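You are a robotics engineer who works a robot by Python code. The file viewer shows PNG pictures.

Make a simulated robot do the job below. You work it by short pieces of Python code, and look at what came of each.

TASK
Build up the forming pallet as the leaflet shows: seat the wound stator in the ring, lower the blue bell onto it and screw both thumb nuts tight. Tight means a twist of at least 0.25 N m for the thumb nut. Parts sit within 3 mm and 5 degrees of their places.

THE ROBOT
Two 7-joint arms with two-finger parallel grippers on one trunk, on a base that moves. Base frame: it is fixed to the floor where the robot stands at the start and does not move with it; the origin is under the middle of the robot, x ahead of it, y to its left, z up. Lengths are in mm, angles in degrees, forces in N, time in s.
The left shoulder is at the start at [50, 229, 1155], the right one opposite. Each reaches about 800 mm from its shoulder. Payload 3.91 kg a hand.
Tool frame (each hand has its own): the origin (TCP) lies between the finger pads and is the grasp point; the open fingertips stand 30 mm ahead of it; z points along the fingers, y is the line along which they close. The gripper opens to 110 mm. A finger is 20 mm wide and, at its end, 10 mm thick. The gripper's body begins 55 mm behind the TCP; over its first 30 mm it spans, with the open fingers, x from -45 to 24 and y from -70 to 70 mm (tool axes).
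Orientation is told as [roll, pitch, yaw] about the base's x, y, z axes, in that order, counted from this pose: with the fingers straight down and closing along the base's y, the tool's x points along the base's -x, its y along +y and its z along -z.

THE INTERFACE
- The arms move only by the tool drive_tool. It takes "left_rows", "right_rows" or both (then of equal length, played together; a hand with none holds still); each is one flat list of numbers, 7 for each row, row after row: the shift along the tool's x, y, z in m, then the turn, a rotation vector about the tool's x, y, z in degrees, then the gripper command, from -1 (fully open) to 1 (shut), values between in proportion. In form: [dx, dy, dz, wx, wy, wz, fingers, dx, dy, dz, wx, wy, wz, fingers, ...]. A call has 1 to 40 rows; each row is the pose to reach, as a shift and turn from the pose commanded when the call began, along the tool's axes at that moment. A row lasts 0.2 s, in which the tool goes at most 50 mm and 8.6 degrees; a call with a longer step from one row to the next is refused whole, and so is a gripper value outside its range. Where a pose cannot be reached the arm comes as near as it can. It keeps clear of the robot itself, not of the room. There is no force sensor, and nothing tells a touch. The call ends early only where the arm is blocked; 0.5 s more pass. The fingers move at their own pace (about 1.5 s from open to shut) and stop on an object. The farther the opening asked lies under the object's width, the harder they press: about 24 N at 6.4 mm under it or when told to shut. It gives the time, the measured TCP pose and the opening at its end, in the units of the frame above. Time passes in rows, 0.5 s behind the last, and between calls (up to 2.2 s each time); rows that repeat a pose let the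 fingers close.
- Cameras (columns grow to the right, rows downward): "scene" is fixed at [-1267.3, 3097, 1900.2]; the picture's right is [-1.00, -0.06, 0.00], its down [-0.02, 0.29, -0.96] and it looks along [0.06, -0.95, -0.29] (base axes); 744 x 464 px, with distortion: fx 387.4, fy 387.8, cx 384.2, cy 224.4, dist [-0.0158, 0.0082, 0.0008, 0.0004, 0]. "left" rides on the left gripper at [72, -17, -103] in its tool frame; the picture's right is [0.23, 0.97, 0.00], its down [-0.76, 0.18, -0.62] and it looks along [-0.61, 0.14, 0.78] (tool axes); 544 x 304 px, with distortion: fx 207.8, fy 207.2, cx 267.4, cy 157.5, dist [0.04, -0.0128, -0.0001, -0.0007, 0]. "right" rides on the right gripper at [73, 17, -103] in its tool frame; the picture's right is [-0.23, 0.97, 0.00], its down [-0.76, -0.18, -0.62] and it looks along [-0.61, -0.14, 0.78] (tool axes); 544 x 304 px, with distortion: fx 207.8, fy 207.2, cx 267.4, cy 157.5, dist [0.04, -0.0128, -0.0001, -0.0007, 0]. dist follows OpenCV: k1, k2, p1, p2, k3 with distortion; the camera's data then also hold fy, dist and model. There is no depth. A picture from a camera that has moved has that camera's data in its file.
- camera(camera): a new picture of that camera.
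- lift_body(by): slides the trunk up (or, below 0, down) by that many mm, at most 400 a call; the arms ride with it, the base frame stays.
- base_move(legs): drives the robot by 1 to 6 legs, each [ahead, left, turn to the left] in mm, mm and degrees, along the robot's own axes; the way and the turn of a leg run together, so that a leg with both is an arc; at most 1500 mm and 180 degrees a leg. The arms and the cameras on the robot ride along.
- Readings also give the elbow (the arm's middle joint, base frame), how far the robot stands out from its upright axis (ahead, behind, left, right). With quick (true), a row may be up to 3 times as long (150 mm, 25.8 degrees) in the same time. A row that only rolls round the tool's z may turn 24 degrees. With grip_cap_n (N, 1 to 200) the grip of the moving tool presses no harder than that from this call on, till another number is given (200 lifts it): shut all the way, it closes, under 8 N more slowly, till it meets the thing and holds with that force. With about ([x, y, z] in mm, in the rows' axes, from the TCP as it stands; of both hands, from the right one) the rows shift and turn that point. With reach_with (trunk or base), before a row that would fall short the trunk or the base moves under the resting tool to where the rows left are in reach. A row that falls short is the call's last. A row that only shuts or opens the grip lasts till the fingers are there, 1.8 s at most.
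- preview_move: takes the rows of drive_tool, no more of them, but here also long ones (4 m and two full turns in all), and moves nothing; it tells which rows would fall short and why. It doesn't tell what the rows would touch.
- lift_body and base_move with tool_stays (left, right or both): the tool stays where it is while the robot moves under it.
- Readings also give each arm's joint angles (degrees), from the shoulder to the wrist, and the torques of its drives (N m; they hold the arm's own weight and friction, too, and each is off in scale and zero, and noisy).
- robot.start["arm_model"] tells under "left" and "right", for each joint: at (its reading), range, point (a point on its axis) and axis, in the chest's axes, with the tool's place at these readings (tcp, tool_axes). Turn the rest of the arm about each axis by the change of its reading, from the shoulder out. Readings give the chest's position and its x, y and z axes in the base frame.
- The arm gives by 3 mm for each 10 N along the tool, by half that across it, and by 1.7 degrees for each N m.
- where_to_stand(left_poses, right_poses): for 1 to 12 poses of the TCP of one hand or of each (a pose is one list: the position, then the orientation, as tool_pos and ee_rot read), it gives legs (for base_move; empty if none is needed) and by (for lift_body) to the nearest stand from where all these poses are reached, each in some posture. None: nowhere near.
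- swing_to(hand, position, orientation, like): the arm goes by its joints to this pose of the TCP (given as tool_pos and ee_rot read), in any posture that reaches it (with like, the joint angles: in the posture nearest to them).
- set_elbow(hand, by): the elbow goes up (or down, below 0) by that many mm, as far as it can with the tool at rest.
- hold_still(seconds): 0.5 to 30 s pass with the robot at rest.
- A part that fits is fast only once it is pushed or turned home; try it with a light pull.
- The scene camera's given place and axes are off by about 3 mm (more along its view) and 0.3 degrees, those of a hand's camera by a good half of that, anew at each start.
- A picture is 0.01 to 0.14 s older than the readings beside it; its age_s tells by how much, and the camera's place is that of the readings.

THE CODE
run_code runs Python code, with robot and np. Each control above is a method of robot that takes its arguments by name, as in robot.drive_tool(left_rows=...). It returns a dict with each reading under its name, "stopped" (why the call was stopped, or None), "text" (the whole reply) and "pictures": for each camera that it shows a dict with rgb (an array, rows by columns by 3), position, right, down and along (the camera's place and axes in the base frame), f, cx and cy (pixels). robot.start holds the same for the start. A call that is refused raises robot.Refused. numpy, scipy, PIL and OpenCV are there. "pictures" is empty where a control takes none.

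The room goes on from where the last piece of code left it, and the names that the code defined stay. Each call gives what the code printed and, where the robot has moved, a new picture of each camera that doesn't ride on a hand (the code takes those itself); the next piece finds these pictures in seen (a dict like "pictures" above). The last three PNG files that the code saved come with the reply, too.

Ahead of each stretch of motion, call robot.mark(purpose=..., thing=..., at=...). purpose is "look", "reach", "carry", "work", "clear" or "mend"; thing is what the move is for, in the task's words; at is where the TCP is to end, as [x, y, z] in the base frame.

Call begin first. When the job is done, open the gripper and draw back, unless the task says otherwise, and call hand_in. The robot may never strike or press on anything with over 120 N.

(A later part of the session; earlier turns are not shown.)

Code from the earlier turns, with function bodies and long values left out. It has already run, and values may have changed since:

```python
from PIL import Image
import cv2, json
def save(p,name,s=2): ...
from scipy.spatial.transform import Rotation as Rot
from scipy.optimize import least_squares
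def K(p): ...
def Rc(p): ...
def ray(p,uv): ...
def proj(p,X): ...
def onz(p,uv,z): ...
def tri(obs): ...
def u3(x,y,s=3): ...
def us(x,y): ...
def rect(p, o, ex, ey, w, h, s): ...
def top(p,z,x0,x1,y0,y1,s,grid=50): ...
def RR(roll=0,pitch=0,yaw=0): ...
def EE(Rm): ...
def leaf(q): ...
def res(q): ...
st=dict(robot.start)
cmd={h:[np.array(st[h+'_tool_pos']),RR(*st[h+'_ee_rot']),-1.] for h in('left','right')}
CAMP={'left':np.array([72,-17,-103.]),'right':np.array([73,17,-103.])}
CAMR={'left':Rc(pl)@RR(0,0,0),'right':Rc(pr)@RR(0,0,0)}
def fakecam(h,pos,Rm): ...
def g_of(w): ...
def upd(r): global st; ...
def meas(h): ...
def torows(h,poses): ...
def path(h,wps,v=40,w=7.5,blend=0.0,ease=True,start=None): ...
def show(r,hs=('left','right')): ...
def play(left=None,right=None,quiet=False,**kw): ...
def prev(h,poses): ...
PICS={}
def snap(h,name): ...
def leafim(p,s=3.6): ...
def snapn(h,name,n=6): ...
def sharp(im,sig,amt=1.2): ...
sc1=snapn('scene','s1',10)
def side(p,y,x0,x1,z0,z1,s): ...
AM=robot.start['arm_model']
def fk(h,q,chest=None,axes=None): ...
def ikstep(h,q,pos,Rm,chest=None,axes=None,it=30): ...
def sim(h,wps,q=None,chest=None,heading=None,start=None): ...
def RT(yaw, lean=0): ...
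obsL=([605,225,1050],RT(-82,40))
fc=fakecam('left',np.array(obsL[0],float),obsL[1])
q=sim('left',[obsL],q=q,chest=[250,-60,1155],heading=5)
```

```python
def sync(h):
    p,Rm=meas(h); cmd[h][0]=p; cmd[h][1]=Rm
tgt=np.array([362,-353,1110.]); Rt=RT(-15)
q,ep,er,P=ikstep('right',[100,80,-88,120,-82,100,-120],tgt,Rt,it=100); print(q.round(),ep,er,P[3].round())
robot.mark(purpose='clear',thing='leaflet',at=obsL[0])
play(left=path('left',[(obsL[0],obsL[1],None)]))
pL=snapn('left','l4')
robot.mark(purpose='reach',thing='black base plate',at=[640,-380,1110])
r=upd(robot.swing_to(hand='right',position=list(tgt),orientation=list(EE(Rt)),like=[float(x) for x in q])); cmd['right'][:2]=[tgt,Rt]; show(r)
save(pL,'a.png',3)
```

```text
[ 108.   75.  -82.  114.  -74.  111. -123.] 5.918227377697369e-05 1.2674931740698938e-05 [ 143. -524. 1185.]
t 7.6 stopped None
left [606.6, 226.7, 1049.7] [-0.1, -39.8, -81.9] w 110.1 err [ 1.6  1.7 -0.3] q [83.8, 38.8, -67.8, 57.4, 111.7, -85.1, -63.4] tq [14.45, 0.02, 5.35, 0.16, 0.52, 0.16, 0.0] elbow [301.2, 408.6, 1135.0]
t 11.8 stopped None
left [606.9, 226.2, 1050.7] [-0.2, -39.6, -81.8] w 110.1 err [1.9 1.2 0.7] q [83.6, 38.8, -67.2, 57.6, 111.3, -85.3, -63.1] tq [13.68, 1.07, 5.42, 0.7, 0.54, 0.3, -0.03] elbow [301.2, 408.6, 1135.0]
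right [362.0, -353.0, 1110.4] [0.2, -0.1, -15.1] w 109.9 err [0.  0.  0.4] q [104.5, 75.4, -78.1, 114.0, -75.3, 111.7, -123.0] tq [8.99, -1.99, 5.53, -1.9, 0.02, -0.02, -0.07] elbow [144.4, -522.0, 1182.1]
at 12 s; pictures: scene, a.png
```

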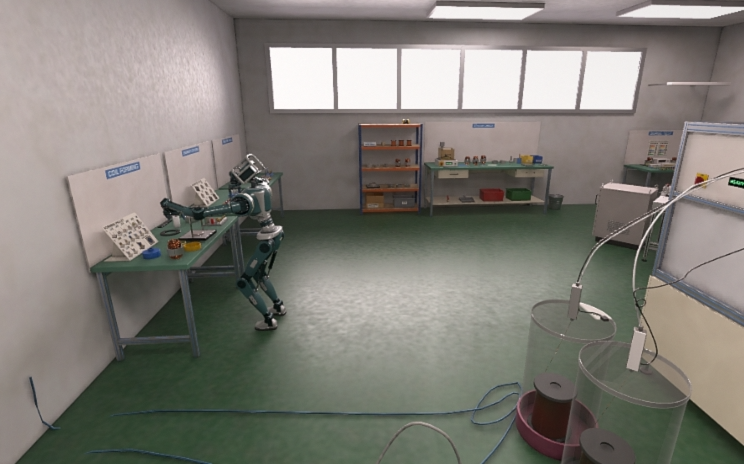

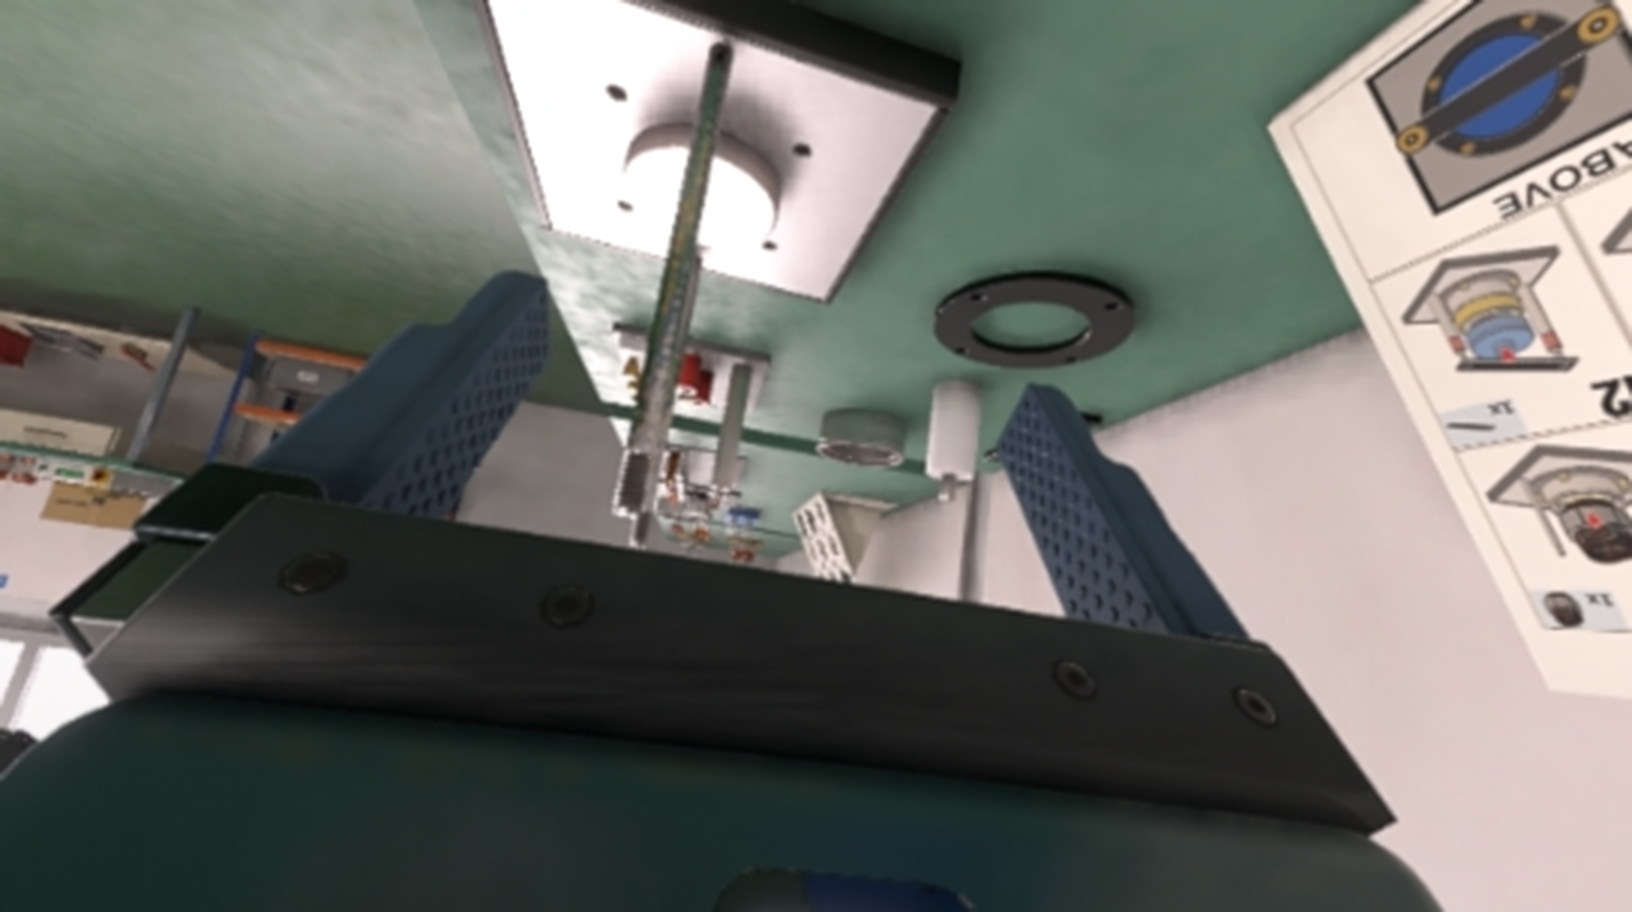

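```python
snapn('right','r1')
robot.mark(purpose='reach',thing='black base plate',at=[640,-380,1110])
r=upd(robot.base_move(legs=[[250,-50,5]],tool_stays='left')); print(r['text'])
sync('right')
pR=snapn('right','r2'); pL=snapn('left','l5')
save(pR,'a.png',3); save(pL,'b.png',3); save(PICS['r1'],'c.png',3)
```

```text
time: 17.6
left_tool_pos: [603.2, 225.4, 1050.0]
left_ee_rot: [0.3, -39.7, -81.9]
left_width: 110.1
left_joint angles: [74.3, 78.0, -63.9, 118.6, 121.2, -73.4, -48.3]
left_joint torques: [6.48, 1.71, 5.85, -1.14, 0.4, 0.36, -0.01]
left_elbow: [335.4, 496.7, 1137.2]
right_tool_pos: [640.5, -358.2, 1109.4]
right_ee_rot: [0.2, 0.0, -10.0]
right_width: 109.9
right_joint angles: [104.7, 75.2, -77.9, 113.8, -75.0, 112.1, -122.9]
right_joint torques: [9.24, -1.81, 5.26, -1.78, 0.09, -0.1, -0.09]
right_elbow: [438.3, -545.0, 1179.8]
trunk travel left (down, up): [-372.0, 131.0]
robot x, y, heading: [246.0, -38.3, 5.2]
stands out: [447.0, 295.0, 594.0, 588.0]
chest position: [249.5, -37.8, 1152.7]
chest axes: [[0.9961, 0.0881, 0.0003], [-0.0881, 0.9961, 0.0], [-0.0003, 0.0, 1.0]]
at 18 s; pictures: scene, a.png, b.png, c.png
```

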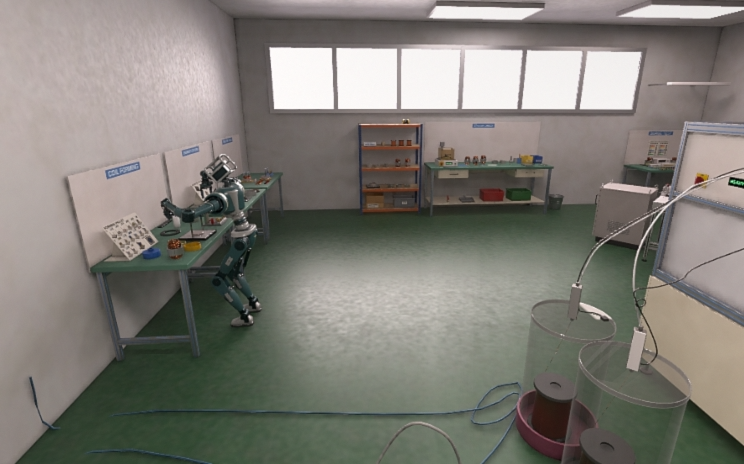

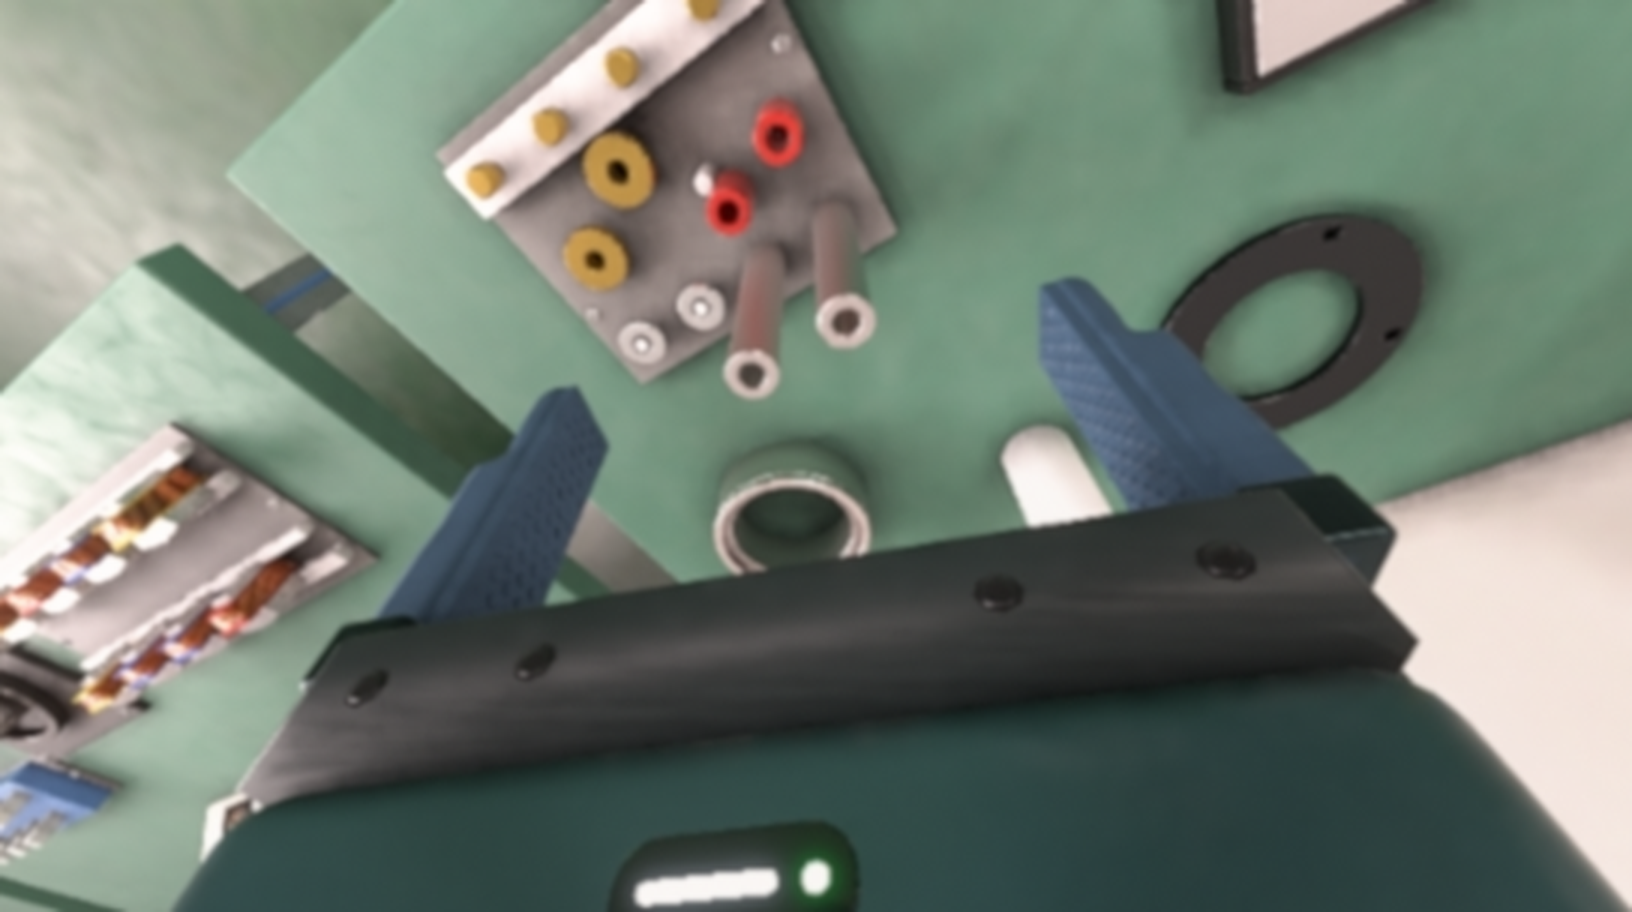

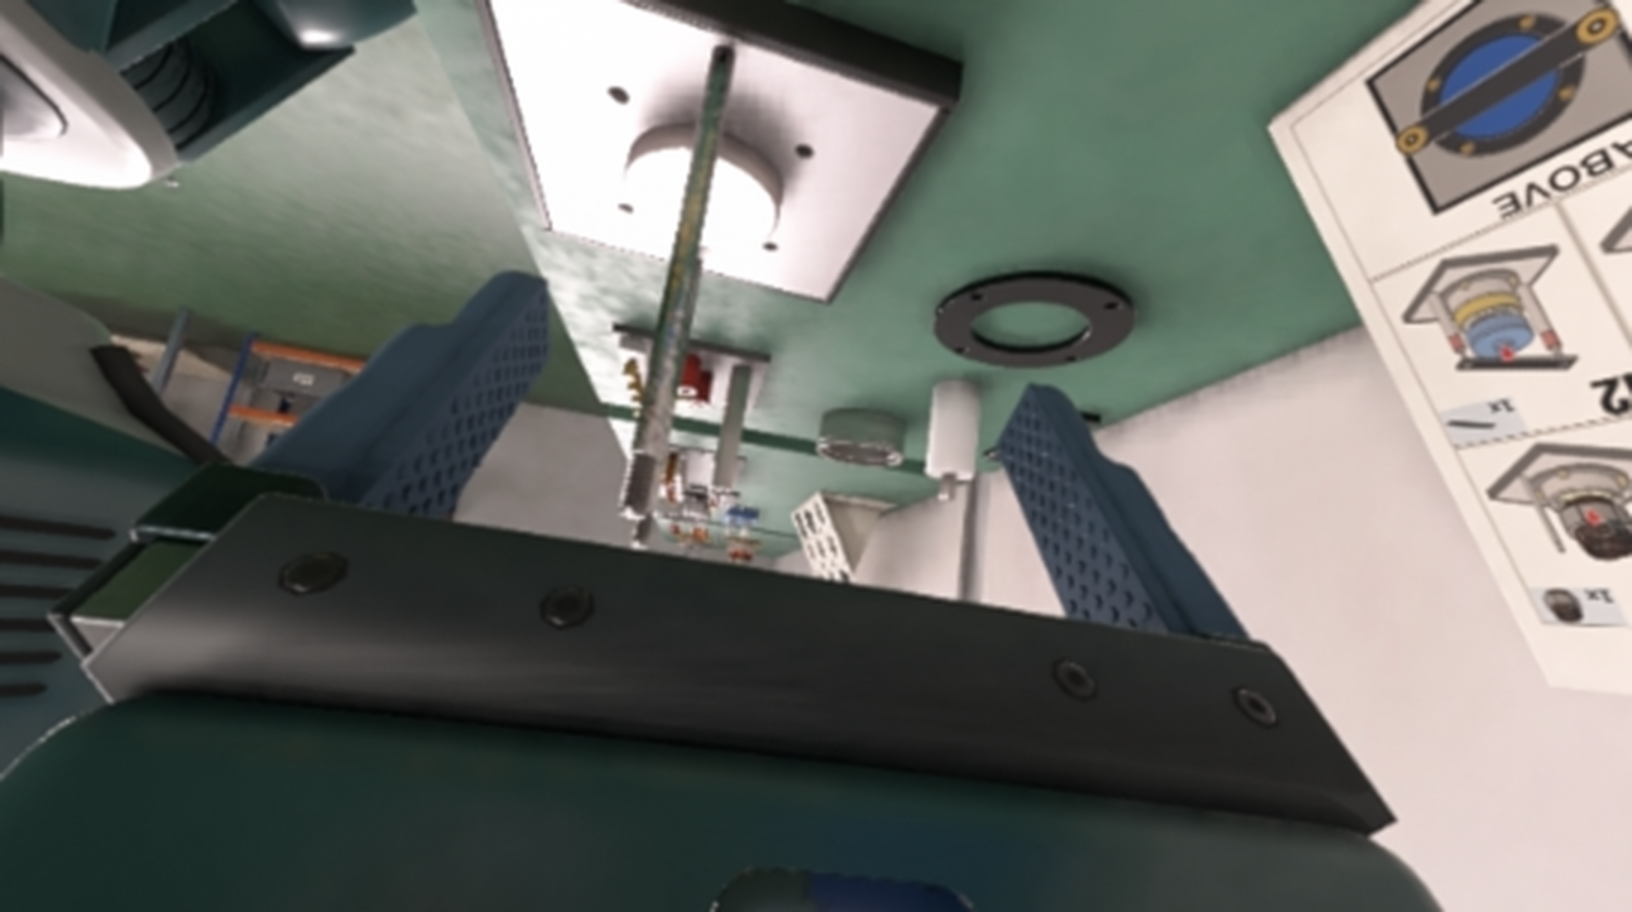

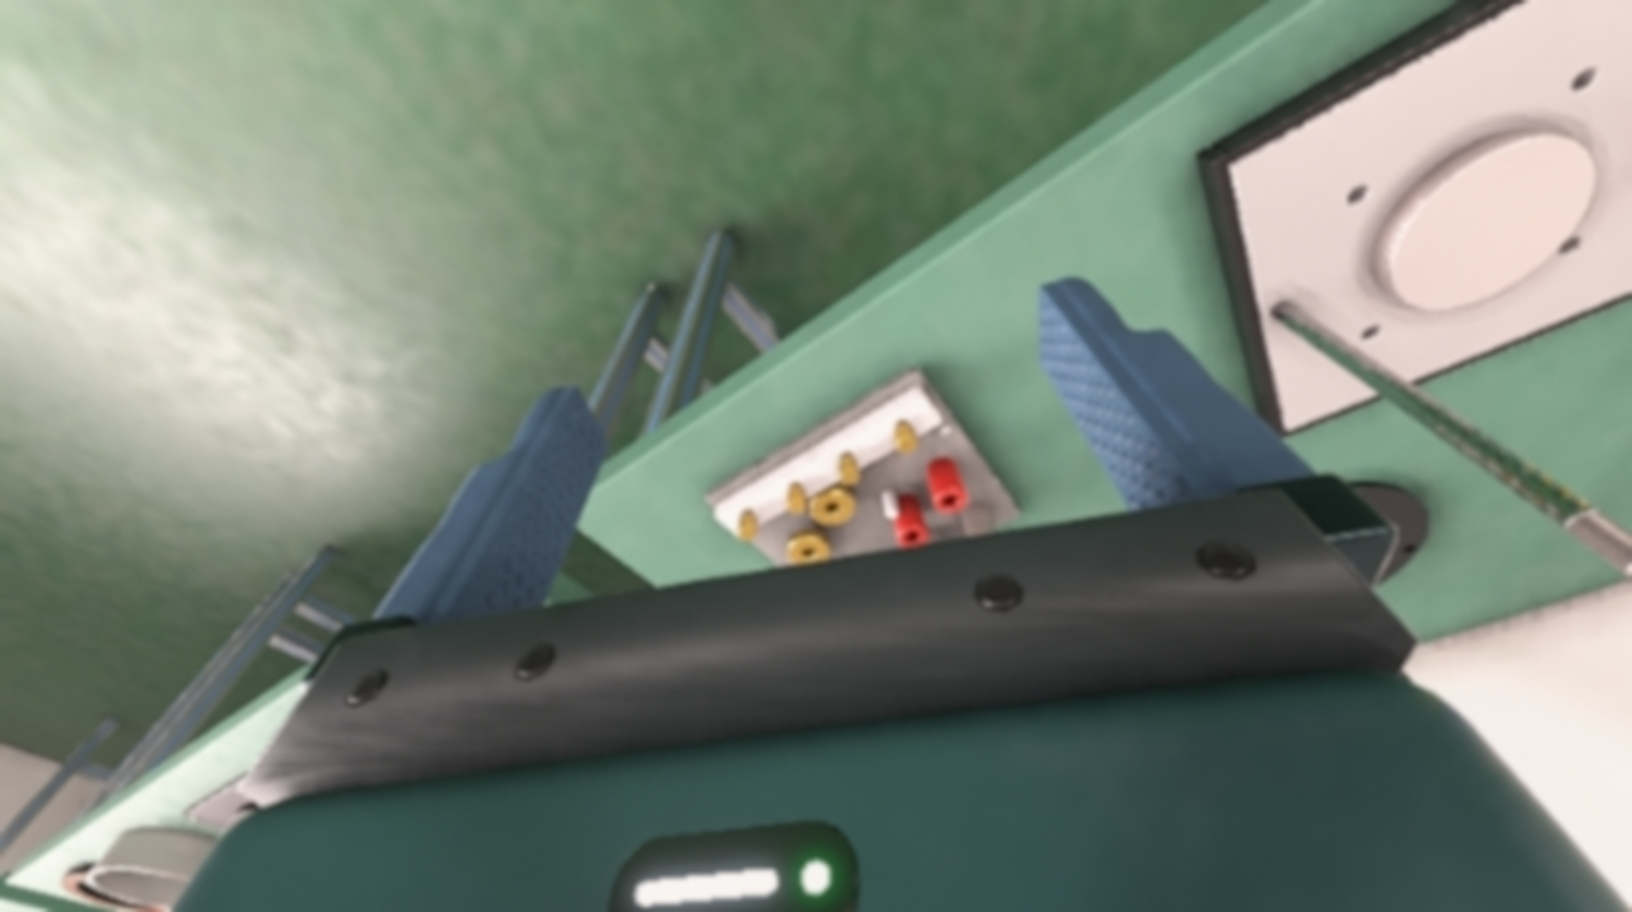

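```python
from scipy import ndimage as ndi
def blob(p,uv,r=4.0,sign=-1):
    g=p['rgb'].astype(float).mean(2)*sign; u,v=uv
    yy,xx=np.mgrid[:g.shape[0],:g.shape[1]]
    for i in range(3):
        d=np.hypot(xx-u,yy-v); m=d<=r; ring=(d>r-.5)&(d<r+1)
        bg=np.median(g[ring]); pk=g[m].max(); w=np.clip((g-bg)/(pk-bg+1e-6)-.25,0,.5)*m
        u,v=(w*xx).sum()/w.sum(),(w*yy).sum()/w.sum()
    return np.array([u,v])
OBS=[]  # (point name, picture, uv, sigma)
def ob(pic,name,xy,r=4,sign=-1,sig=.25,s=3):
    uv=np.array(u3(*xy,s))
    if r: uv=blob(PICS[pic],uv,r,sign)
    OBS[:]=[o for o in OBS if not(o[0]==name and o[1]==pic)]
    OBS.append((name,pic,uv,sig if r else .6))
# pallet holes: hFL far-left, hFR, hNL, hNR
for n,xy in dict(hNR=(469,181),hNL=(645,210),hFL=(647,359)).items(): ob('l0',n,xy,4.5)
for n,xy in dict(hNL=(1253,347),hFR=(1104,486)).items(): ob('r0',n,xy,4)
for n,xy in dict(hNR=(1357,194),hNL=(1584,78),hFL=(1570,244),hFR=(1370,331)).items(): ob('r1',n,xy,5)
for n,xy in dict(hNL=(616,92),hFL=(802,150),hNR=(625,205),hFR=(769,245)).items(): ob('l4',n,xy,4.5)
for n,xy in dict(hNL=(618,94),hFL=(805,151),hNR=(626,207),hFR=(770,246)).items(): ob('l5',n,xy,4.5)
for n,xy in dict(nut1=(670,534),nut2=(642,568),red1=(771,548)).items(): ob('r0',n,xy,3)
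for n,xy in dict(nut1=(832,507),nut2=(808,551),red1=(950,499),red2=(912,536)).items(): ob('r1',n,xy,3)
for n,xy in dict(nut1=(619,172),nut2=(596,260),red1=(778,137),red2=(729,212),slv1=(846,320),slv2=(752,373)).items(): ob('r2',n,xy,5)
for pic,d in dict(l0=dict(cNL=(752,125),cNR=(336,50),cFL=(724,430),rodLt=(657,530),rodRt=(95,475)),r0=dict(cNL=(1365,245),cNR=(1014,345),rodLt=(1618,632)),r1=dict(cNR=(1229,165),cFR=(1285,431)),r2=dict(cFR=(1260,76)),l4=dict(cFL=(943,108),cFR=(826,298),cNR=(551,227)),l5=dict(cFL=(945,109),cFR=(827,299),cNR=(551,229))).items():
    for n,xy in d.items(): ob(pic,n,xy,0)
for n,xy in dict(p1=(203,175),p2=(91,208),p3=(240,321),p4=(341,300)).items(): ob('l1',n,xy,3,sig=.6)
for n,xy in dict(p1=(979,297),p2=(961,351),p3=(1069,359),p4=(1111,306)).items(): ob('l4',n,xy,2.5,sig=.6)
for n,xy in dict(p1=(1331,233),p4=(1392,334)).items(): ob('r2',n,xy,3,sig=.6)
HAND=lambda n:{'l':'left','r':'right'}[n[0]]
CAL={'left':np.zeros(6),'right':np.zeros(6)}; DP={}
def corr(p,h,cal,dp):
    M=Rc(p); Rt=M.T@CAMR[h]; tcp=p['position']-Rt@CAMP[h]
    Rt=Rot.from_rotvec(np.radians(dp[3:])).as_matrix()@Rt; tcp=tcp+dp[:3]
    M=CAMR[h]@Rot.from_rotvec(np.radians(cal[3:])).as_matrix().T@Rt.T
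    q=dict(p); q.update(position=tcp+Rt@(CAMP[h]+cal[:3]),right=M[0],down=M[1],along=M[2],tcp=tcp,Rt=Rt); return q
def cp(n): return corr(PICS[n],HAND(n),CAL[HAND(n)],DP.get(n,np.zeros(6)))
PT={}
def ba(verbose=True):
    names=sorted({o[0] for o in OBS if sum(x[0]==o[0] for x in OBS)>1}); O=[o for o in OBS if o[0] in names]
    pics=sorted({o[1] for o in O})
    for n in names:
        if n not in PT: PT[n]=tri([(cp(o[1]),o[2]) for o in O if o[0]==n])[0]
    x0=np.r_[CAL['left'],CAL['right'],np.ravel([DP.get(p,np.zeros(6)) for p in pics]),np.ravel([PT[n] for n in names])]
    def un(x): 
        return {'left':x[:6],'right':x[6:12]},dict(zip(pics,x[12:12+6*len(pics)].reshape(-1,6))),dict(zip(names,x[12+6*len(pics):].reshape(-1,3)))
    def f(x):
        c,d,P=un(x); r=[]
        for p in pics:
            q=corr(PICS[p],HAND(p),c[HAND(p)],d[p]); oo=[o for o in O if o[1]==p]
            r.append(((proj(q,[P[o[0]] for o in oo])-np.array([o[2] for o in oo]))/np.array([[o[3]] for o in oo])).ravel())
            r.append(d[p]/[.4,.4,.4,.1,.1,.1])
        for h in c: r.append(c[h]/[1.3,1.3,1.3,.17,.17,.17])
        return np.concatenate(r)
    s=least_squares(f,x0,loss='soft_l1',f_scale=2); c,d,P=un(s.x); CAL.update(c); DP.update(d); PT.update(P)
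    if verbose:
        print({h:v.round(2) for h,v in c.items()})
        for p in pics: print(p,d[p].round(2),{o[0]:(proj(cp(p),P[o[0]])[0]-o[2]).round(1).tolist() for o in O if o[1]==p})
        for n in names: print(n,P[n].round(1))
ba()
```

```text
{'left': array([-0.72,  2.  ,  1.4 , -0.19,  0.01, -0.15]), 'right': array([ 1.39, -0.01, -0.66, -0.03,  0.02,  0.04])}
l0 [ 0.01  0.11 -0.05  0.02 -0.01  0.02] {'hNR': [-0.1, 0.1], 'hNL': [0.0, 0.1], 'hFL': [0.3, -0.3], 'cNL': [-0.2, 0.3], 'cNR': [-0.2, -0.3], 'cFL': [-0.4, 1.6], 'rodLt': [0.2, -0.3]}
l1 [-0.01 -0.01  0.   -0.    0.   -0.  ] {'p1': [-0.0, -0.1], 'p2': [-0.0, 0.1], 'p3': [-0.0, -0.0], 'p4': [0.0, 0.1]}
l4 [ 0.    0.07 -0.1   0.05  0.    0.01] {'hNL': [-0.0, -0.0], 'hFL': [0.1, 0.1], 'hNR': [-0.0, 0.0], 'hFR': [-0.1, -0.2], 'cFL': [-0.2, -0.3], 'cFR': [-0.2, -0.0], 'cNR': [0.4, 0.2], 'p1': [0.5, 0.4], 'p2': [-0.1, -0.1], 'p3': [0.0, 0.0], 'p4': [-0.0, -0.0]}
l5 [ 0.06 -0.16  0.08 -0.03 -0.01  0.02] {'hNL': [0.0, 0.1], 'hFL': [0.0, 0.2], 'hNR': [-0.1, -0.1], 'hFR': [-0.0, -0.1], 'cFL': [-0.2, -0.2], 'cFR': [-0.3, -0.2], 'cNR': [0.6, 0.1]}
r0 [-0.13 -0.2   0.06 -0.03  0.03 -0.06] {'hNL': [0.2, -0.5], 'hFR': [-2.5, 1.6], 'nut1': [0.1, -0.0], 'nut2': [0.0, 0.0], 'red1': [-0.1, -0.0], 'cNL': [0.1, -0.4], 'cNR': [0.3, -0.9], 'rodLt': [-0.1, 0.5]}
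r1 [ 0.03  0.19  0.08  0.04 -0.04  0.06] {'hNR': [0.0, 0.0], 'hNL': [-0.1, 0.1], 'hFL': [-0.0, -0.0], 'hFR': [0.3, -0.1], 'nut1': [-0.1, 0.1], 'nut2': [-0.1, -0.0], 'red1': [0.1, -0.0], 'red2': [-0.1, 0.0], 'cNR': [0.1, 0.1], 'cFR': [0.2, -0.1]}
r2 [ 0.03  0.   -0.07 -0.01 -0.   -0.01] {'nut1': [0.0, -0.0], 'nut2': [0.0, -0.0], 'red1': [-0.1, 0.0], 'red2': [0.0, -0.0], 'cFR': [-0.0, 0.3], 'p1': [-0.1, -0.3], 'p4': [-0.0, -0.0]}
cFL [692.2  95.  824.2]
cFR [ 710.  -125.1  821.9]
cNL [472.3  78.6 821.3]
cNR [ 489.6 -144.5  822.6]
hFL [636.3  31.2 824. ]
hFR [645.5 -72.6 823.2]
hNL [533.2  21.9 823.3]
hNR [541.6 -82.2 823.3]
nut1 [ 613.3 -460.8  824.6]
nut2 [ 650.4 -502.8  825.2]
p1 [824.1 -75.4 808. ]
p2 [ 866.  -166.8  810.8]
p3 [ 958.1 -121.2  812. ]
p4 [918.4 -31.1 808.8]
red1 [ 628.5 -367.3  851.9]
red2 [ 651.5 -407.6  851.4]
rodLt [ 582.1   73.7 1050.8]
at 18 s; pictures: none, as the robot has not moved
```

```python
OBS[:]=[o for o in OBS if not((o[0]=='hFR' and o[1]=='r0') or (o[0]=='cFL' and o[1]=='l0'))]; ba(False)
def circ(c,r,a0=0,a1=360,n=72,tilt=(0,0)):
    t=np.radians(np.linspace(a0,a1,n)); x=r*np.cos(t); y=r*np.sin(t)
    return np.array(c,float)+np.c_[x,y,x*tilt[0]+y*tilt[1]]
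def crop(p,X,s=6,pad=12,curves=(),pts=(),box=None,rot=False,gam=1.):
    if box is None:
        q=proj(p,X); x0,y0=np.maximum(np.floor(q.min(0))-pad,0).astype(int); x1,y1=np.minimum(np.ceil(q.max(0))+pad,p['rgb'].shape[1::-1]).astype(int)
    else: x0,y0,x1,y1=box
    if s is None: s=max(1,int(min(800/(x1-x0),700/(y1-y0))))
    a=p['rgb'][y0:y1,x0:x1]
    if gam!=1: a=(255*(a/255.)**gam).astype(np.uint8)
    im=cv2.resize(a,None,fx=s,fy=s,interpolation=cv2.INTER_CUBIC).copy()
    cols=[(255,0,0),(0,255,255),(255,0,255),(255,255,0),(0,255,0),(255,128,0),(0,0,255)]
    for i,C in enumerate(curves):
        q=(proj(p,C)-[x0,y0]+.5)*s-.5
        for u in q:
            if np.abs(u).max()<1e4: cv2.circle(im,(int(round(u[0])),int(round(u[1]))),1,cols[i%7],-1)
    for u in pts:
        u=(np.array(u)-[x0,y0]+.5)*s-.5; cv2.drawMarker(im,(int(round(u[0])),int(round(u[1]))),(0,255,0),0,5)
    if rot: im=im[::-1,::-1].copy()
    else: cv2.putText(im,'%d,%d x%d'%(x0,y0,s),(3,12),0,.45,(255,255,0),1)
    return im
def mosaic(ims,name,W=1700):
    rows=[[]];w=0
    for im in ims:
        if w+im.shape[1]>W and rows[-1]: rows.append([]);w=0
        rows[-1].append(im); w+=im.shape[1]+4
    H=sum(max(i.shape[0] for i in r)+4 for r in rows); Wd=max(sum(i.shape[1]+4 for i in r) for r in rows)
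    out=np.zeros((H,Wd,3),np.uint8); y=0
    for r in rows:
        x=0
        for i in r: out[y:y+i.shape[0],x:x+i.shape[1]]=i; x+=i.shape[1]+4
        y+=max(i.shape[0] for i in r)+4
    Image.fromarray(out).save(name)
def edges(p,X,w=2.5,minc=6,pol=0):
    q=proj(p,X); tg=np.gradient(q,axis=0); n=np.c_[tg[:,1],-tg[:,0]]; n/=np.linalg.norm(n,axis=1)[:,None]+1e-9
    s=np.arange(-w-.75,w+.76,.125); U=q[:,None,:]+s[None,:,None]*n[:,None,:]
    if '_f' not in p: p['_f']=[ndi.spline_filter(p['rgb'][...,k].astype(float)) for k in range(3)]
    v=np.stack([ndi.map_coordinates(p['_f'][k],[U[...,1],U[...,0]],order=3,prefilter=False,mode='nearest') for k in range(3)],-1)
    d=(v[:,12:]-v[:,:-12])/1.5; g=np.linalg.norm(d,axis=2)/1.73 if pol==0 else pol*d.mean(2); ss=s[6:-6]
    i=g.argmax(1); H,W=p['rgb'].shape[:2]
    ok=(i>0)&(i<len(ss)-1)&(g.max(1)>minc)&(q[:,0]>2)&(q[:,1]>2)&(q[:,0]<W-3)&(q[:,1]<H-3)
    return q+ss[i][:,None]*n,n,ok
def fit(model,x0,ws=(3,2,1.5),prior=None,name=None,s=None,minc=6,gam=1.,verbose=True):
    """model(x)-> list of (picture dict, 3D curve[,polarity])"""
    x=np.array(x0,float); xi=x.copy()
    for w in ws:
        E=[edges(m[0],m[1],w,minc,m[2] if len(m)>2 else 0) for m in model(x)]
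        def f(x):
            r=[(((proj(m[0],m[1])-e[0])*e[1]).sum(1))[e[2]] for m,e in zip(model(x),E)]
            if prior is not None: r.append((x-xi)/np.array(prior)*.3)
            else: r.append((x-xi)*1e-3)
            return np.concatenate(r)
        sol=least_squares(f,x,loss='cauchy',f_scale=.35); x=sol.x
    if verbose: print('fit',x.round(2),'n',len(sol.fun),'med',np.median(np.abs(sol.fun)).round(2))
    if name:
        M=model(x); ps=[]
        for m in M:
            if not any(m[0] is q for q in ps): ps.append(m[0])
        mosaic([crop(q,np.vstack([m[1] for m in M if m[0] is q]),s,curves=[m[1] for m in M if m[0] is q],gam=gam) for q in ps],name)
    return x
C={n:cp(n) for n in PICS if n[0] in 'lr'}
pc=np.mean([PT[n] for n in('hFL','hFR','hNL','hNR')],0); print(pc)
mosaic([crop(C[n],circ(pc,80),None,curves=[circ(pc,48),circ(pc+[0,0,16],48)]) for n in('l0','l5','r1')],'a.png')
qc=np.mean([PT[n] for n in('p1','p2','p3','p4')],0); print(qc)
mosaic([crop(C[n],circ(qc,85),None,curves=[circ(qc,49),circ(qc,84),circ(qc-[0,0,8],84)],gam=.6) for n in('l1','l5','r2')],'b.png')
```

```text
[589.21080034 -25.67340345 823.71348118]
[891.36261789 -98.58132575 810.44336077]
at 18 s; pictures: a.png, b.png
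```

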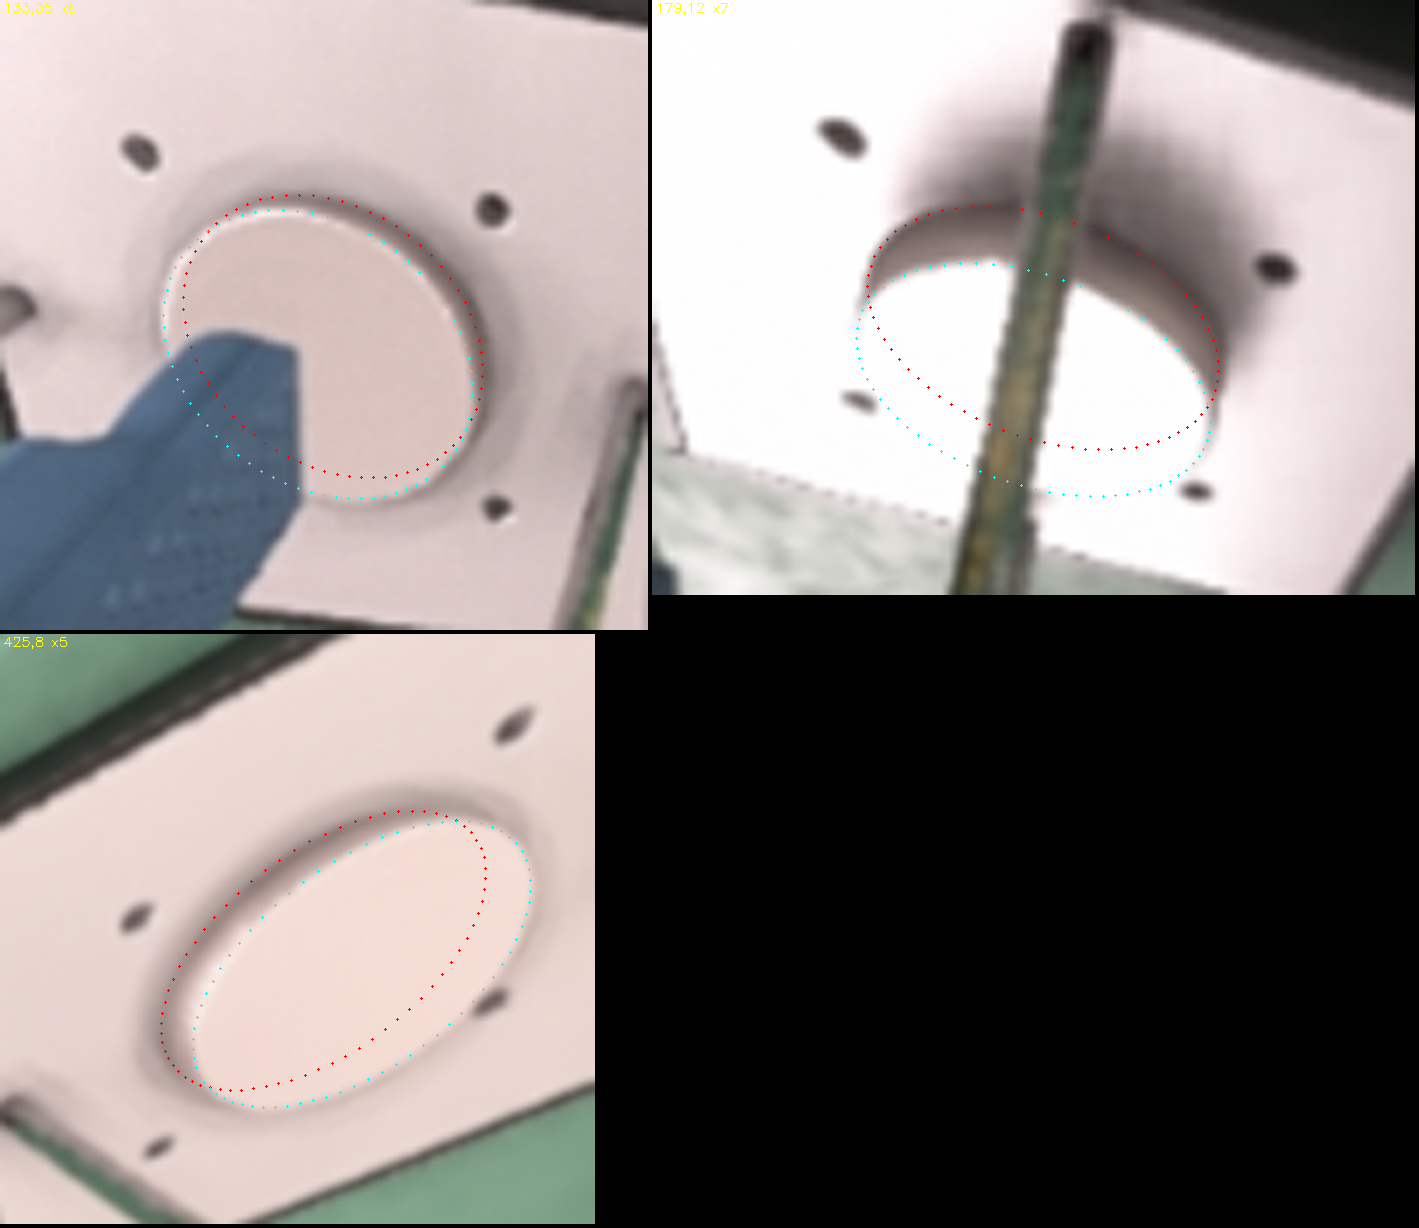

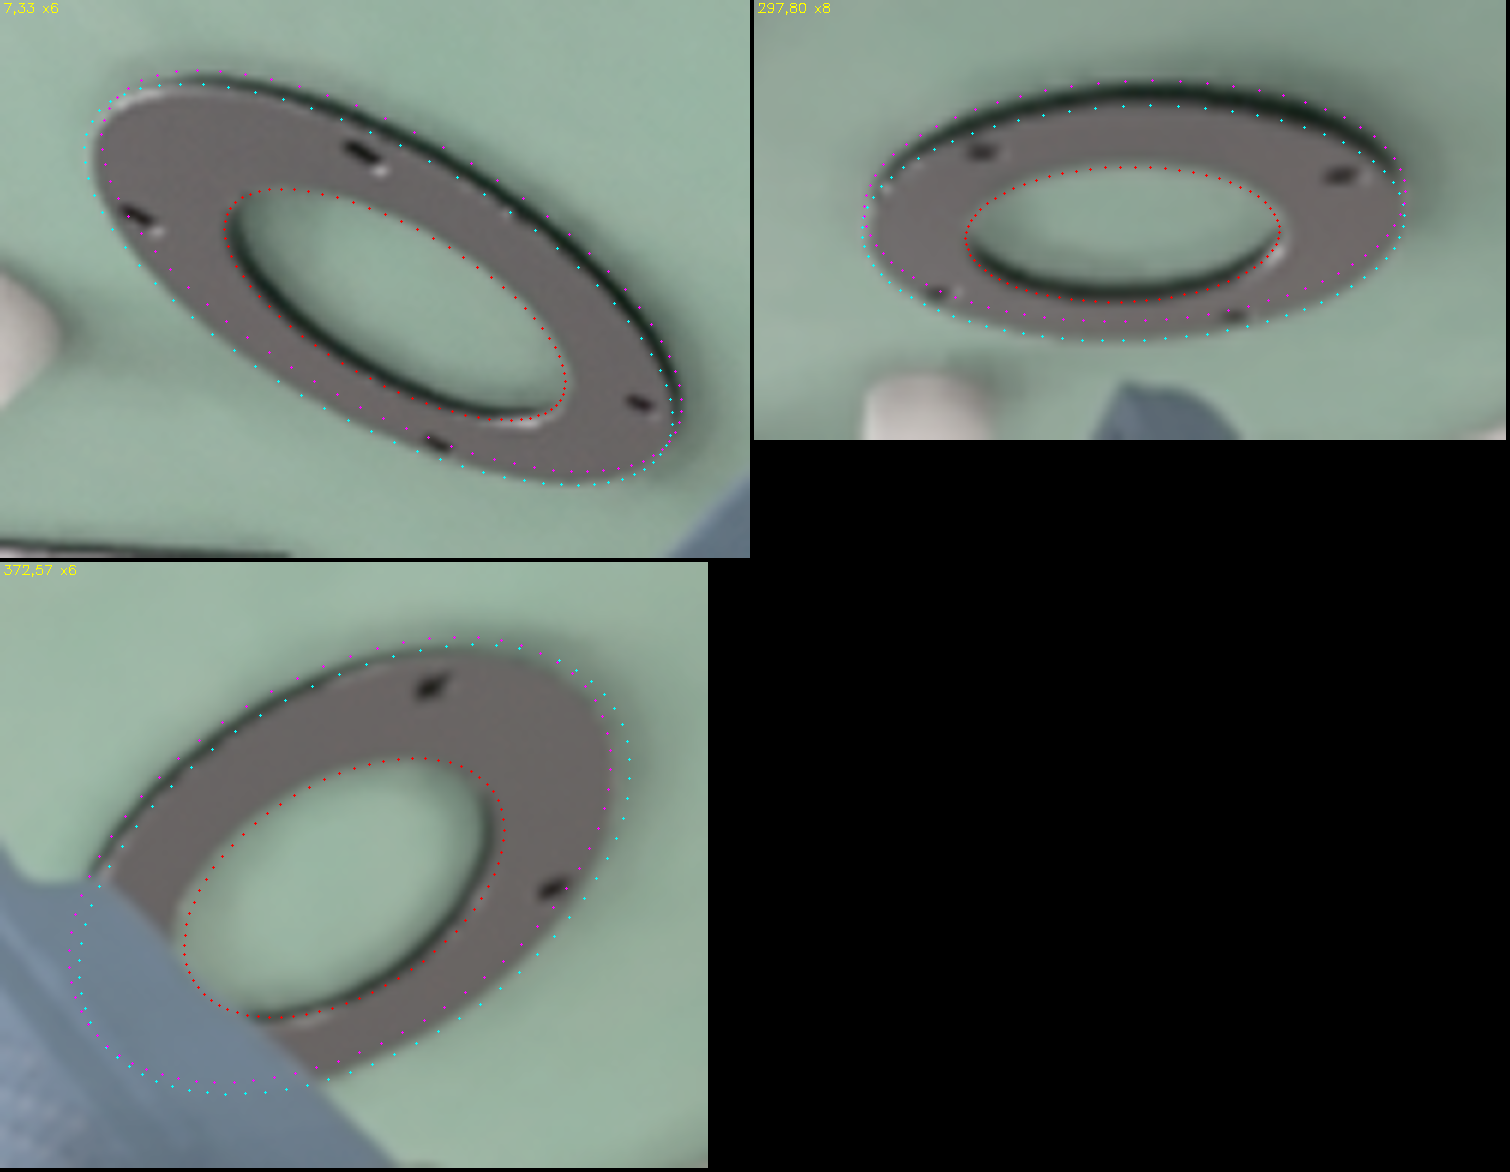

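```python
def toolcam(n):
    q=cp(n); d=dict(q); M=Rc(q)@q['Rt']; d.update(position=q['Rt'].T@(q['position']-q['tcp']),right=M[0],down=M[1],along=M[2]); return d
def gridim(p,o,ex,ey,w,h,s,step=10,lab=(0,0,1,1)):
    im=rect(p,o,ex,ey,w,h,s).copy()
    for a in np.arange(0,w+1,step):
        for b in np.arange(0,h+1,step): cv2.circle(im,(int(a*s),int(b*s)),1,(255,0,0),-1)
        cv2.putText(im,'%d'%(lab[0]+lab[2]*a),(int(a*s)-8,12),0,.4,(255,255,0),1)
    for b in np.arange(0,h+1,step): cv2.putText(im,'%d'%(lab[1]+lab[3]*b),(0,int(b*s)+4),0,.4,(255,255,0),1)
    return im
ims=[gridim(toolcam(n),[10,-100,-60],[0,1,0],[0,0,1],200,110,7,10,(-100,-60,1,1)) for n in('r2','l5')]
mosaic([sharp(i,6,.8) for i in ims],'a.png',1500)
```

```text
at 18 s; pictures: a.png
```

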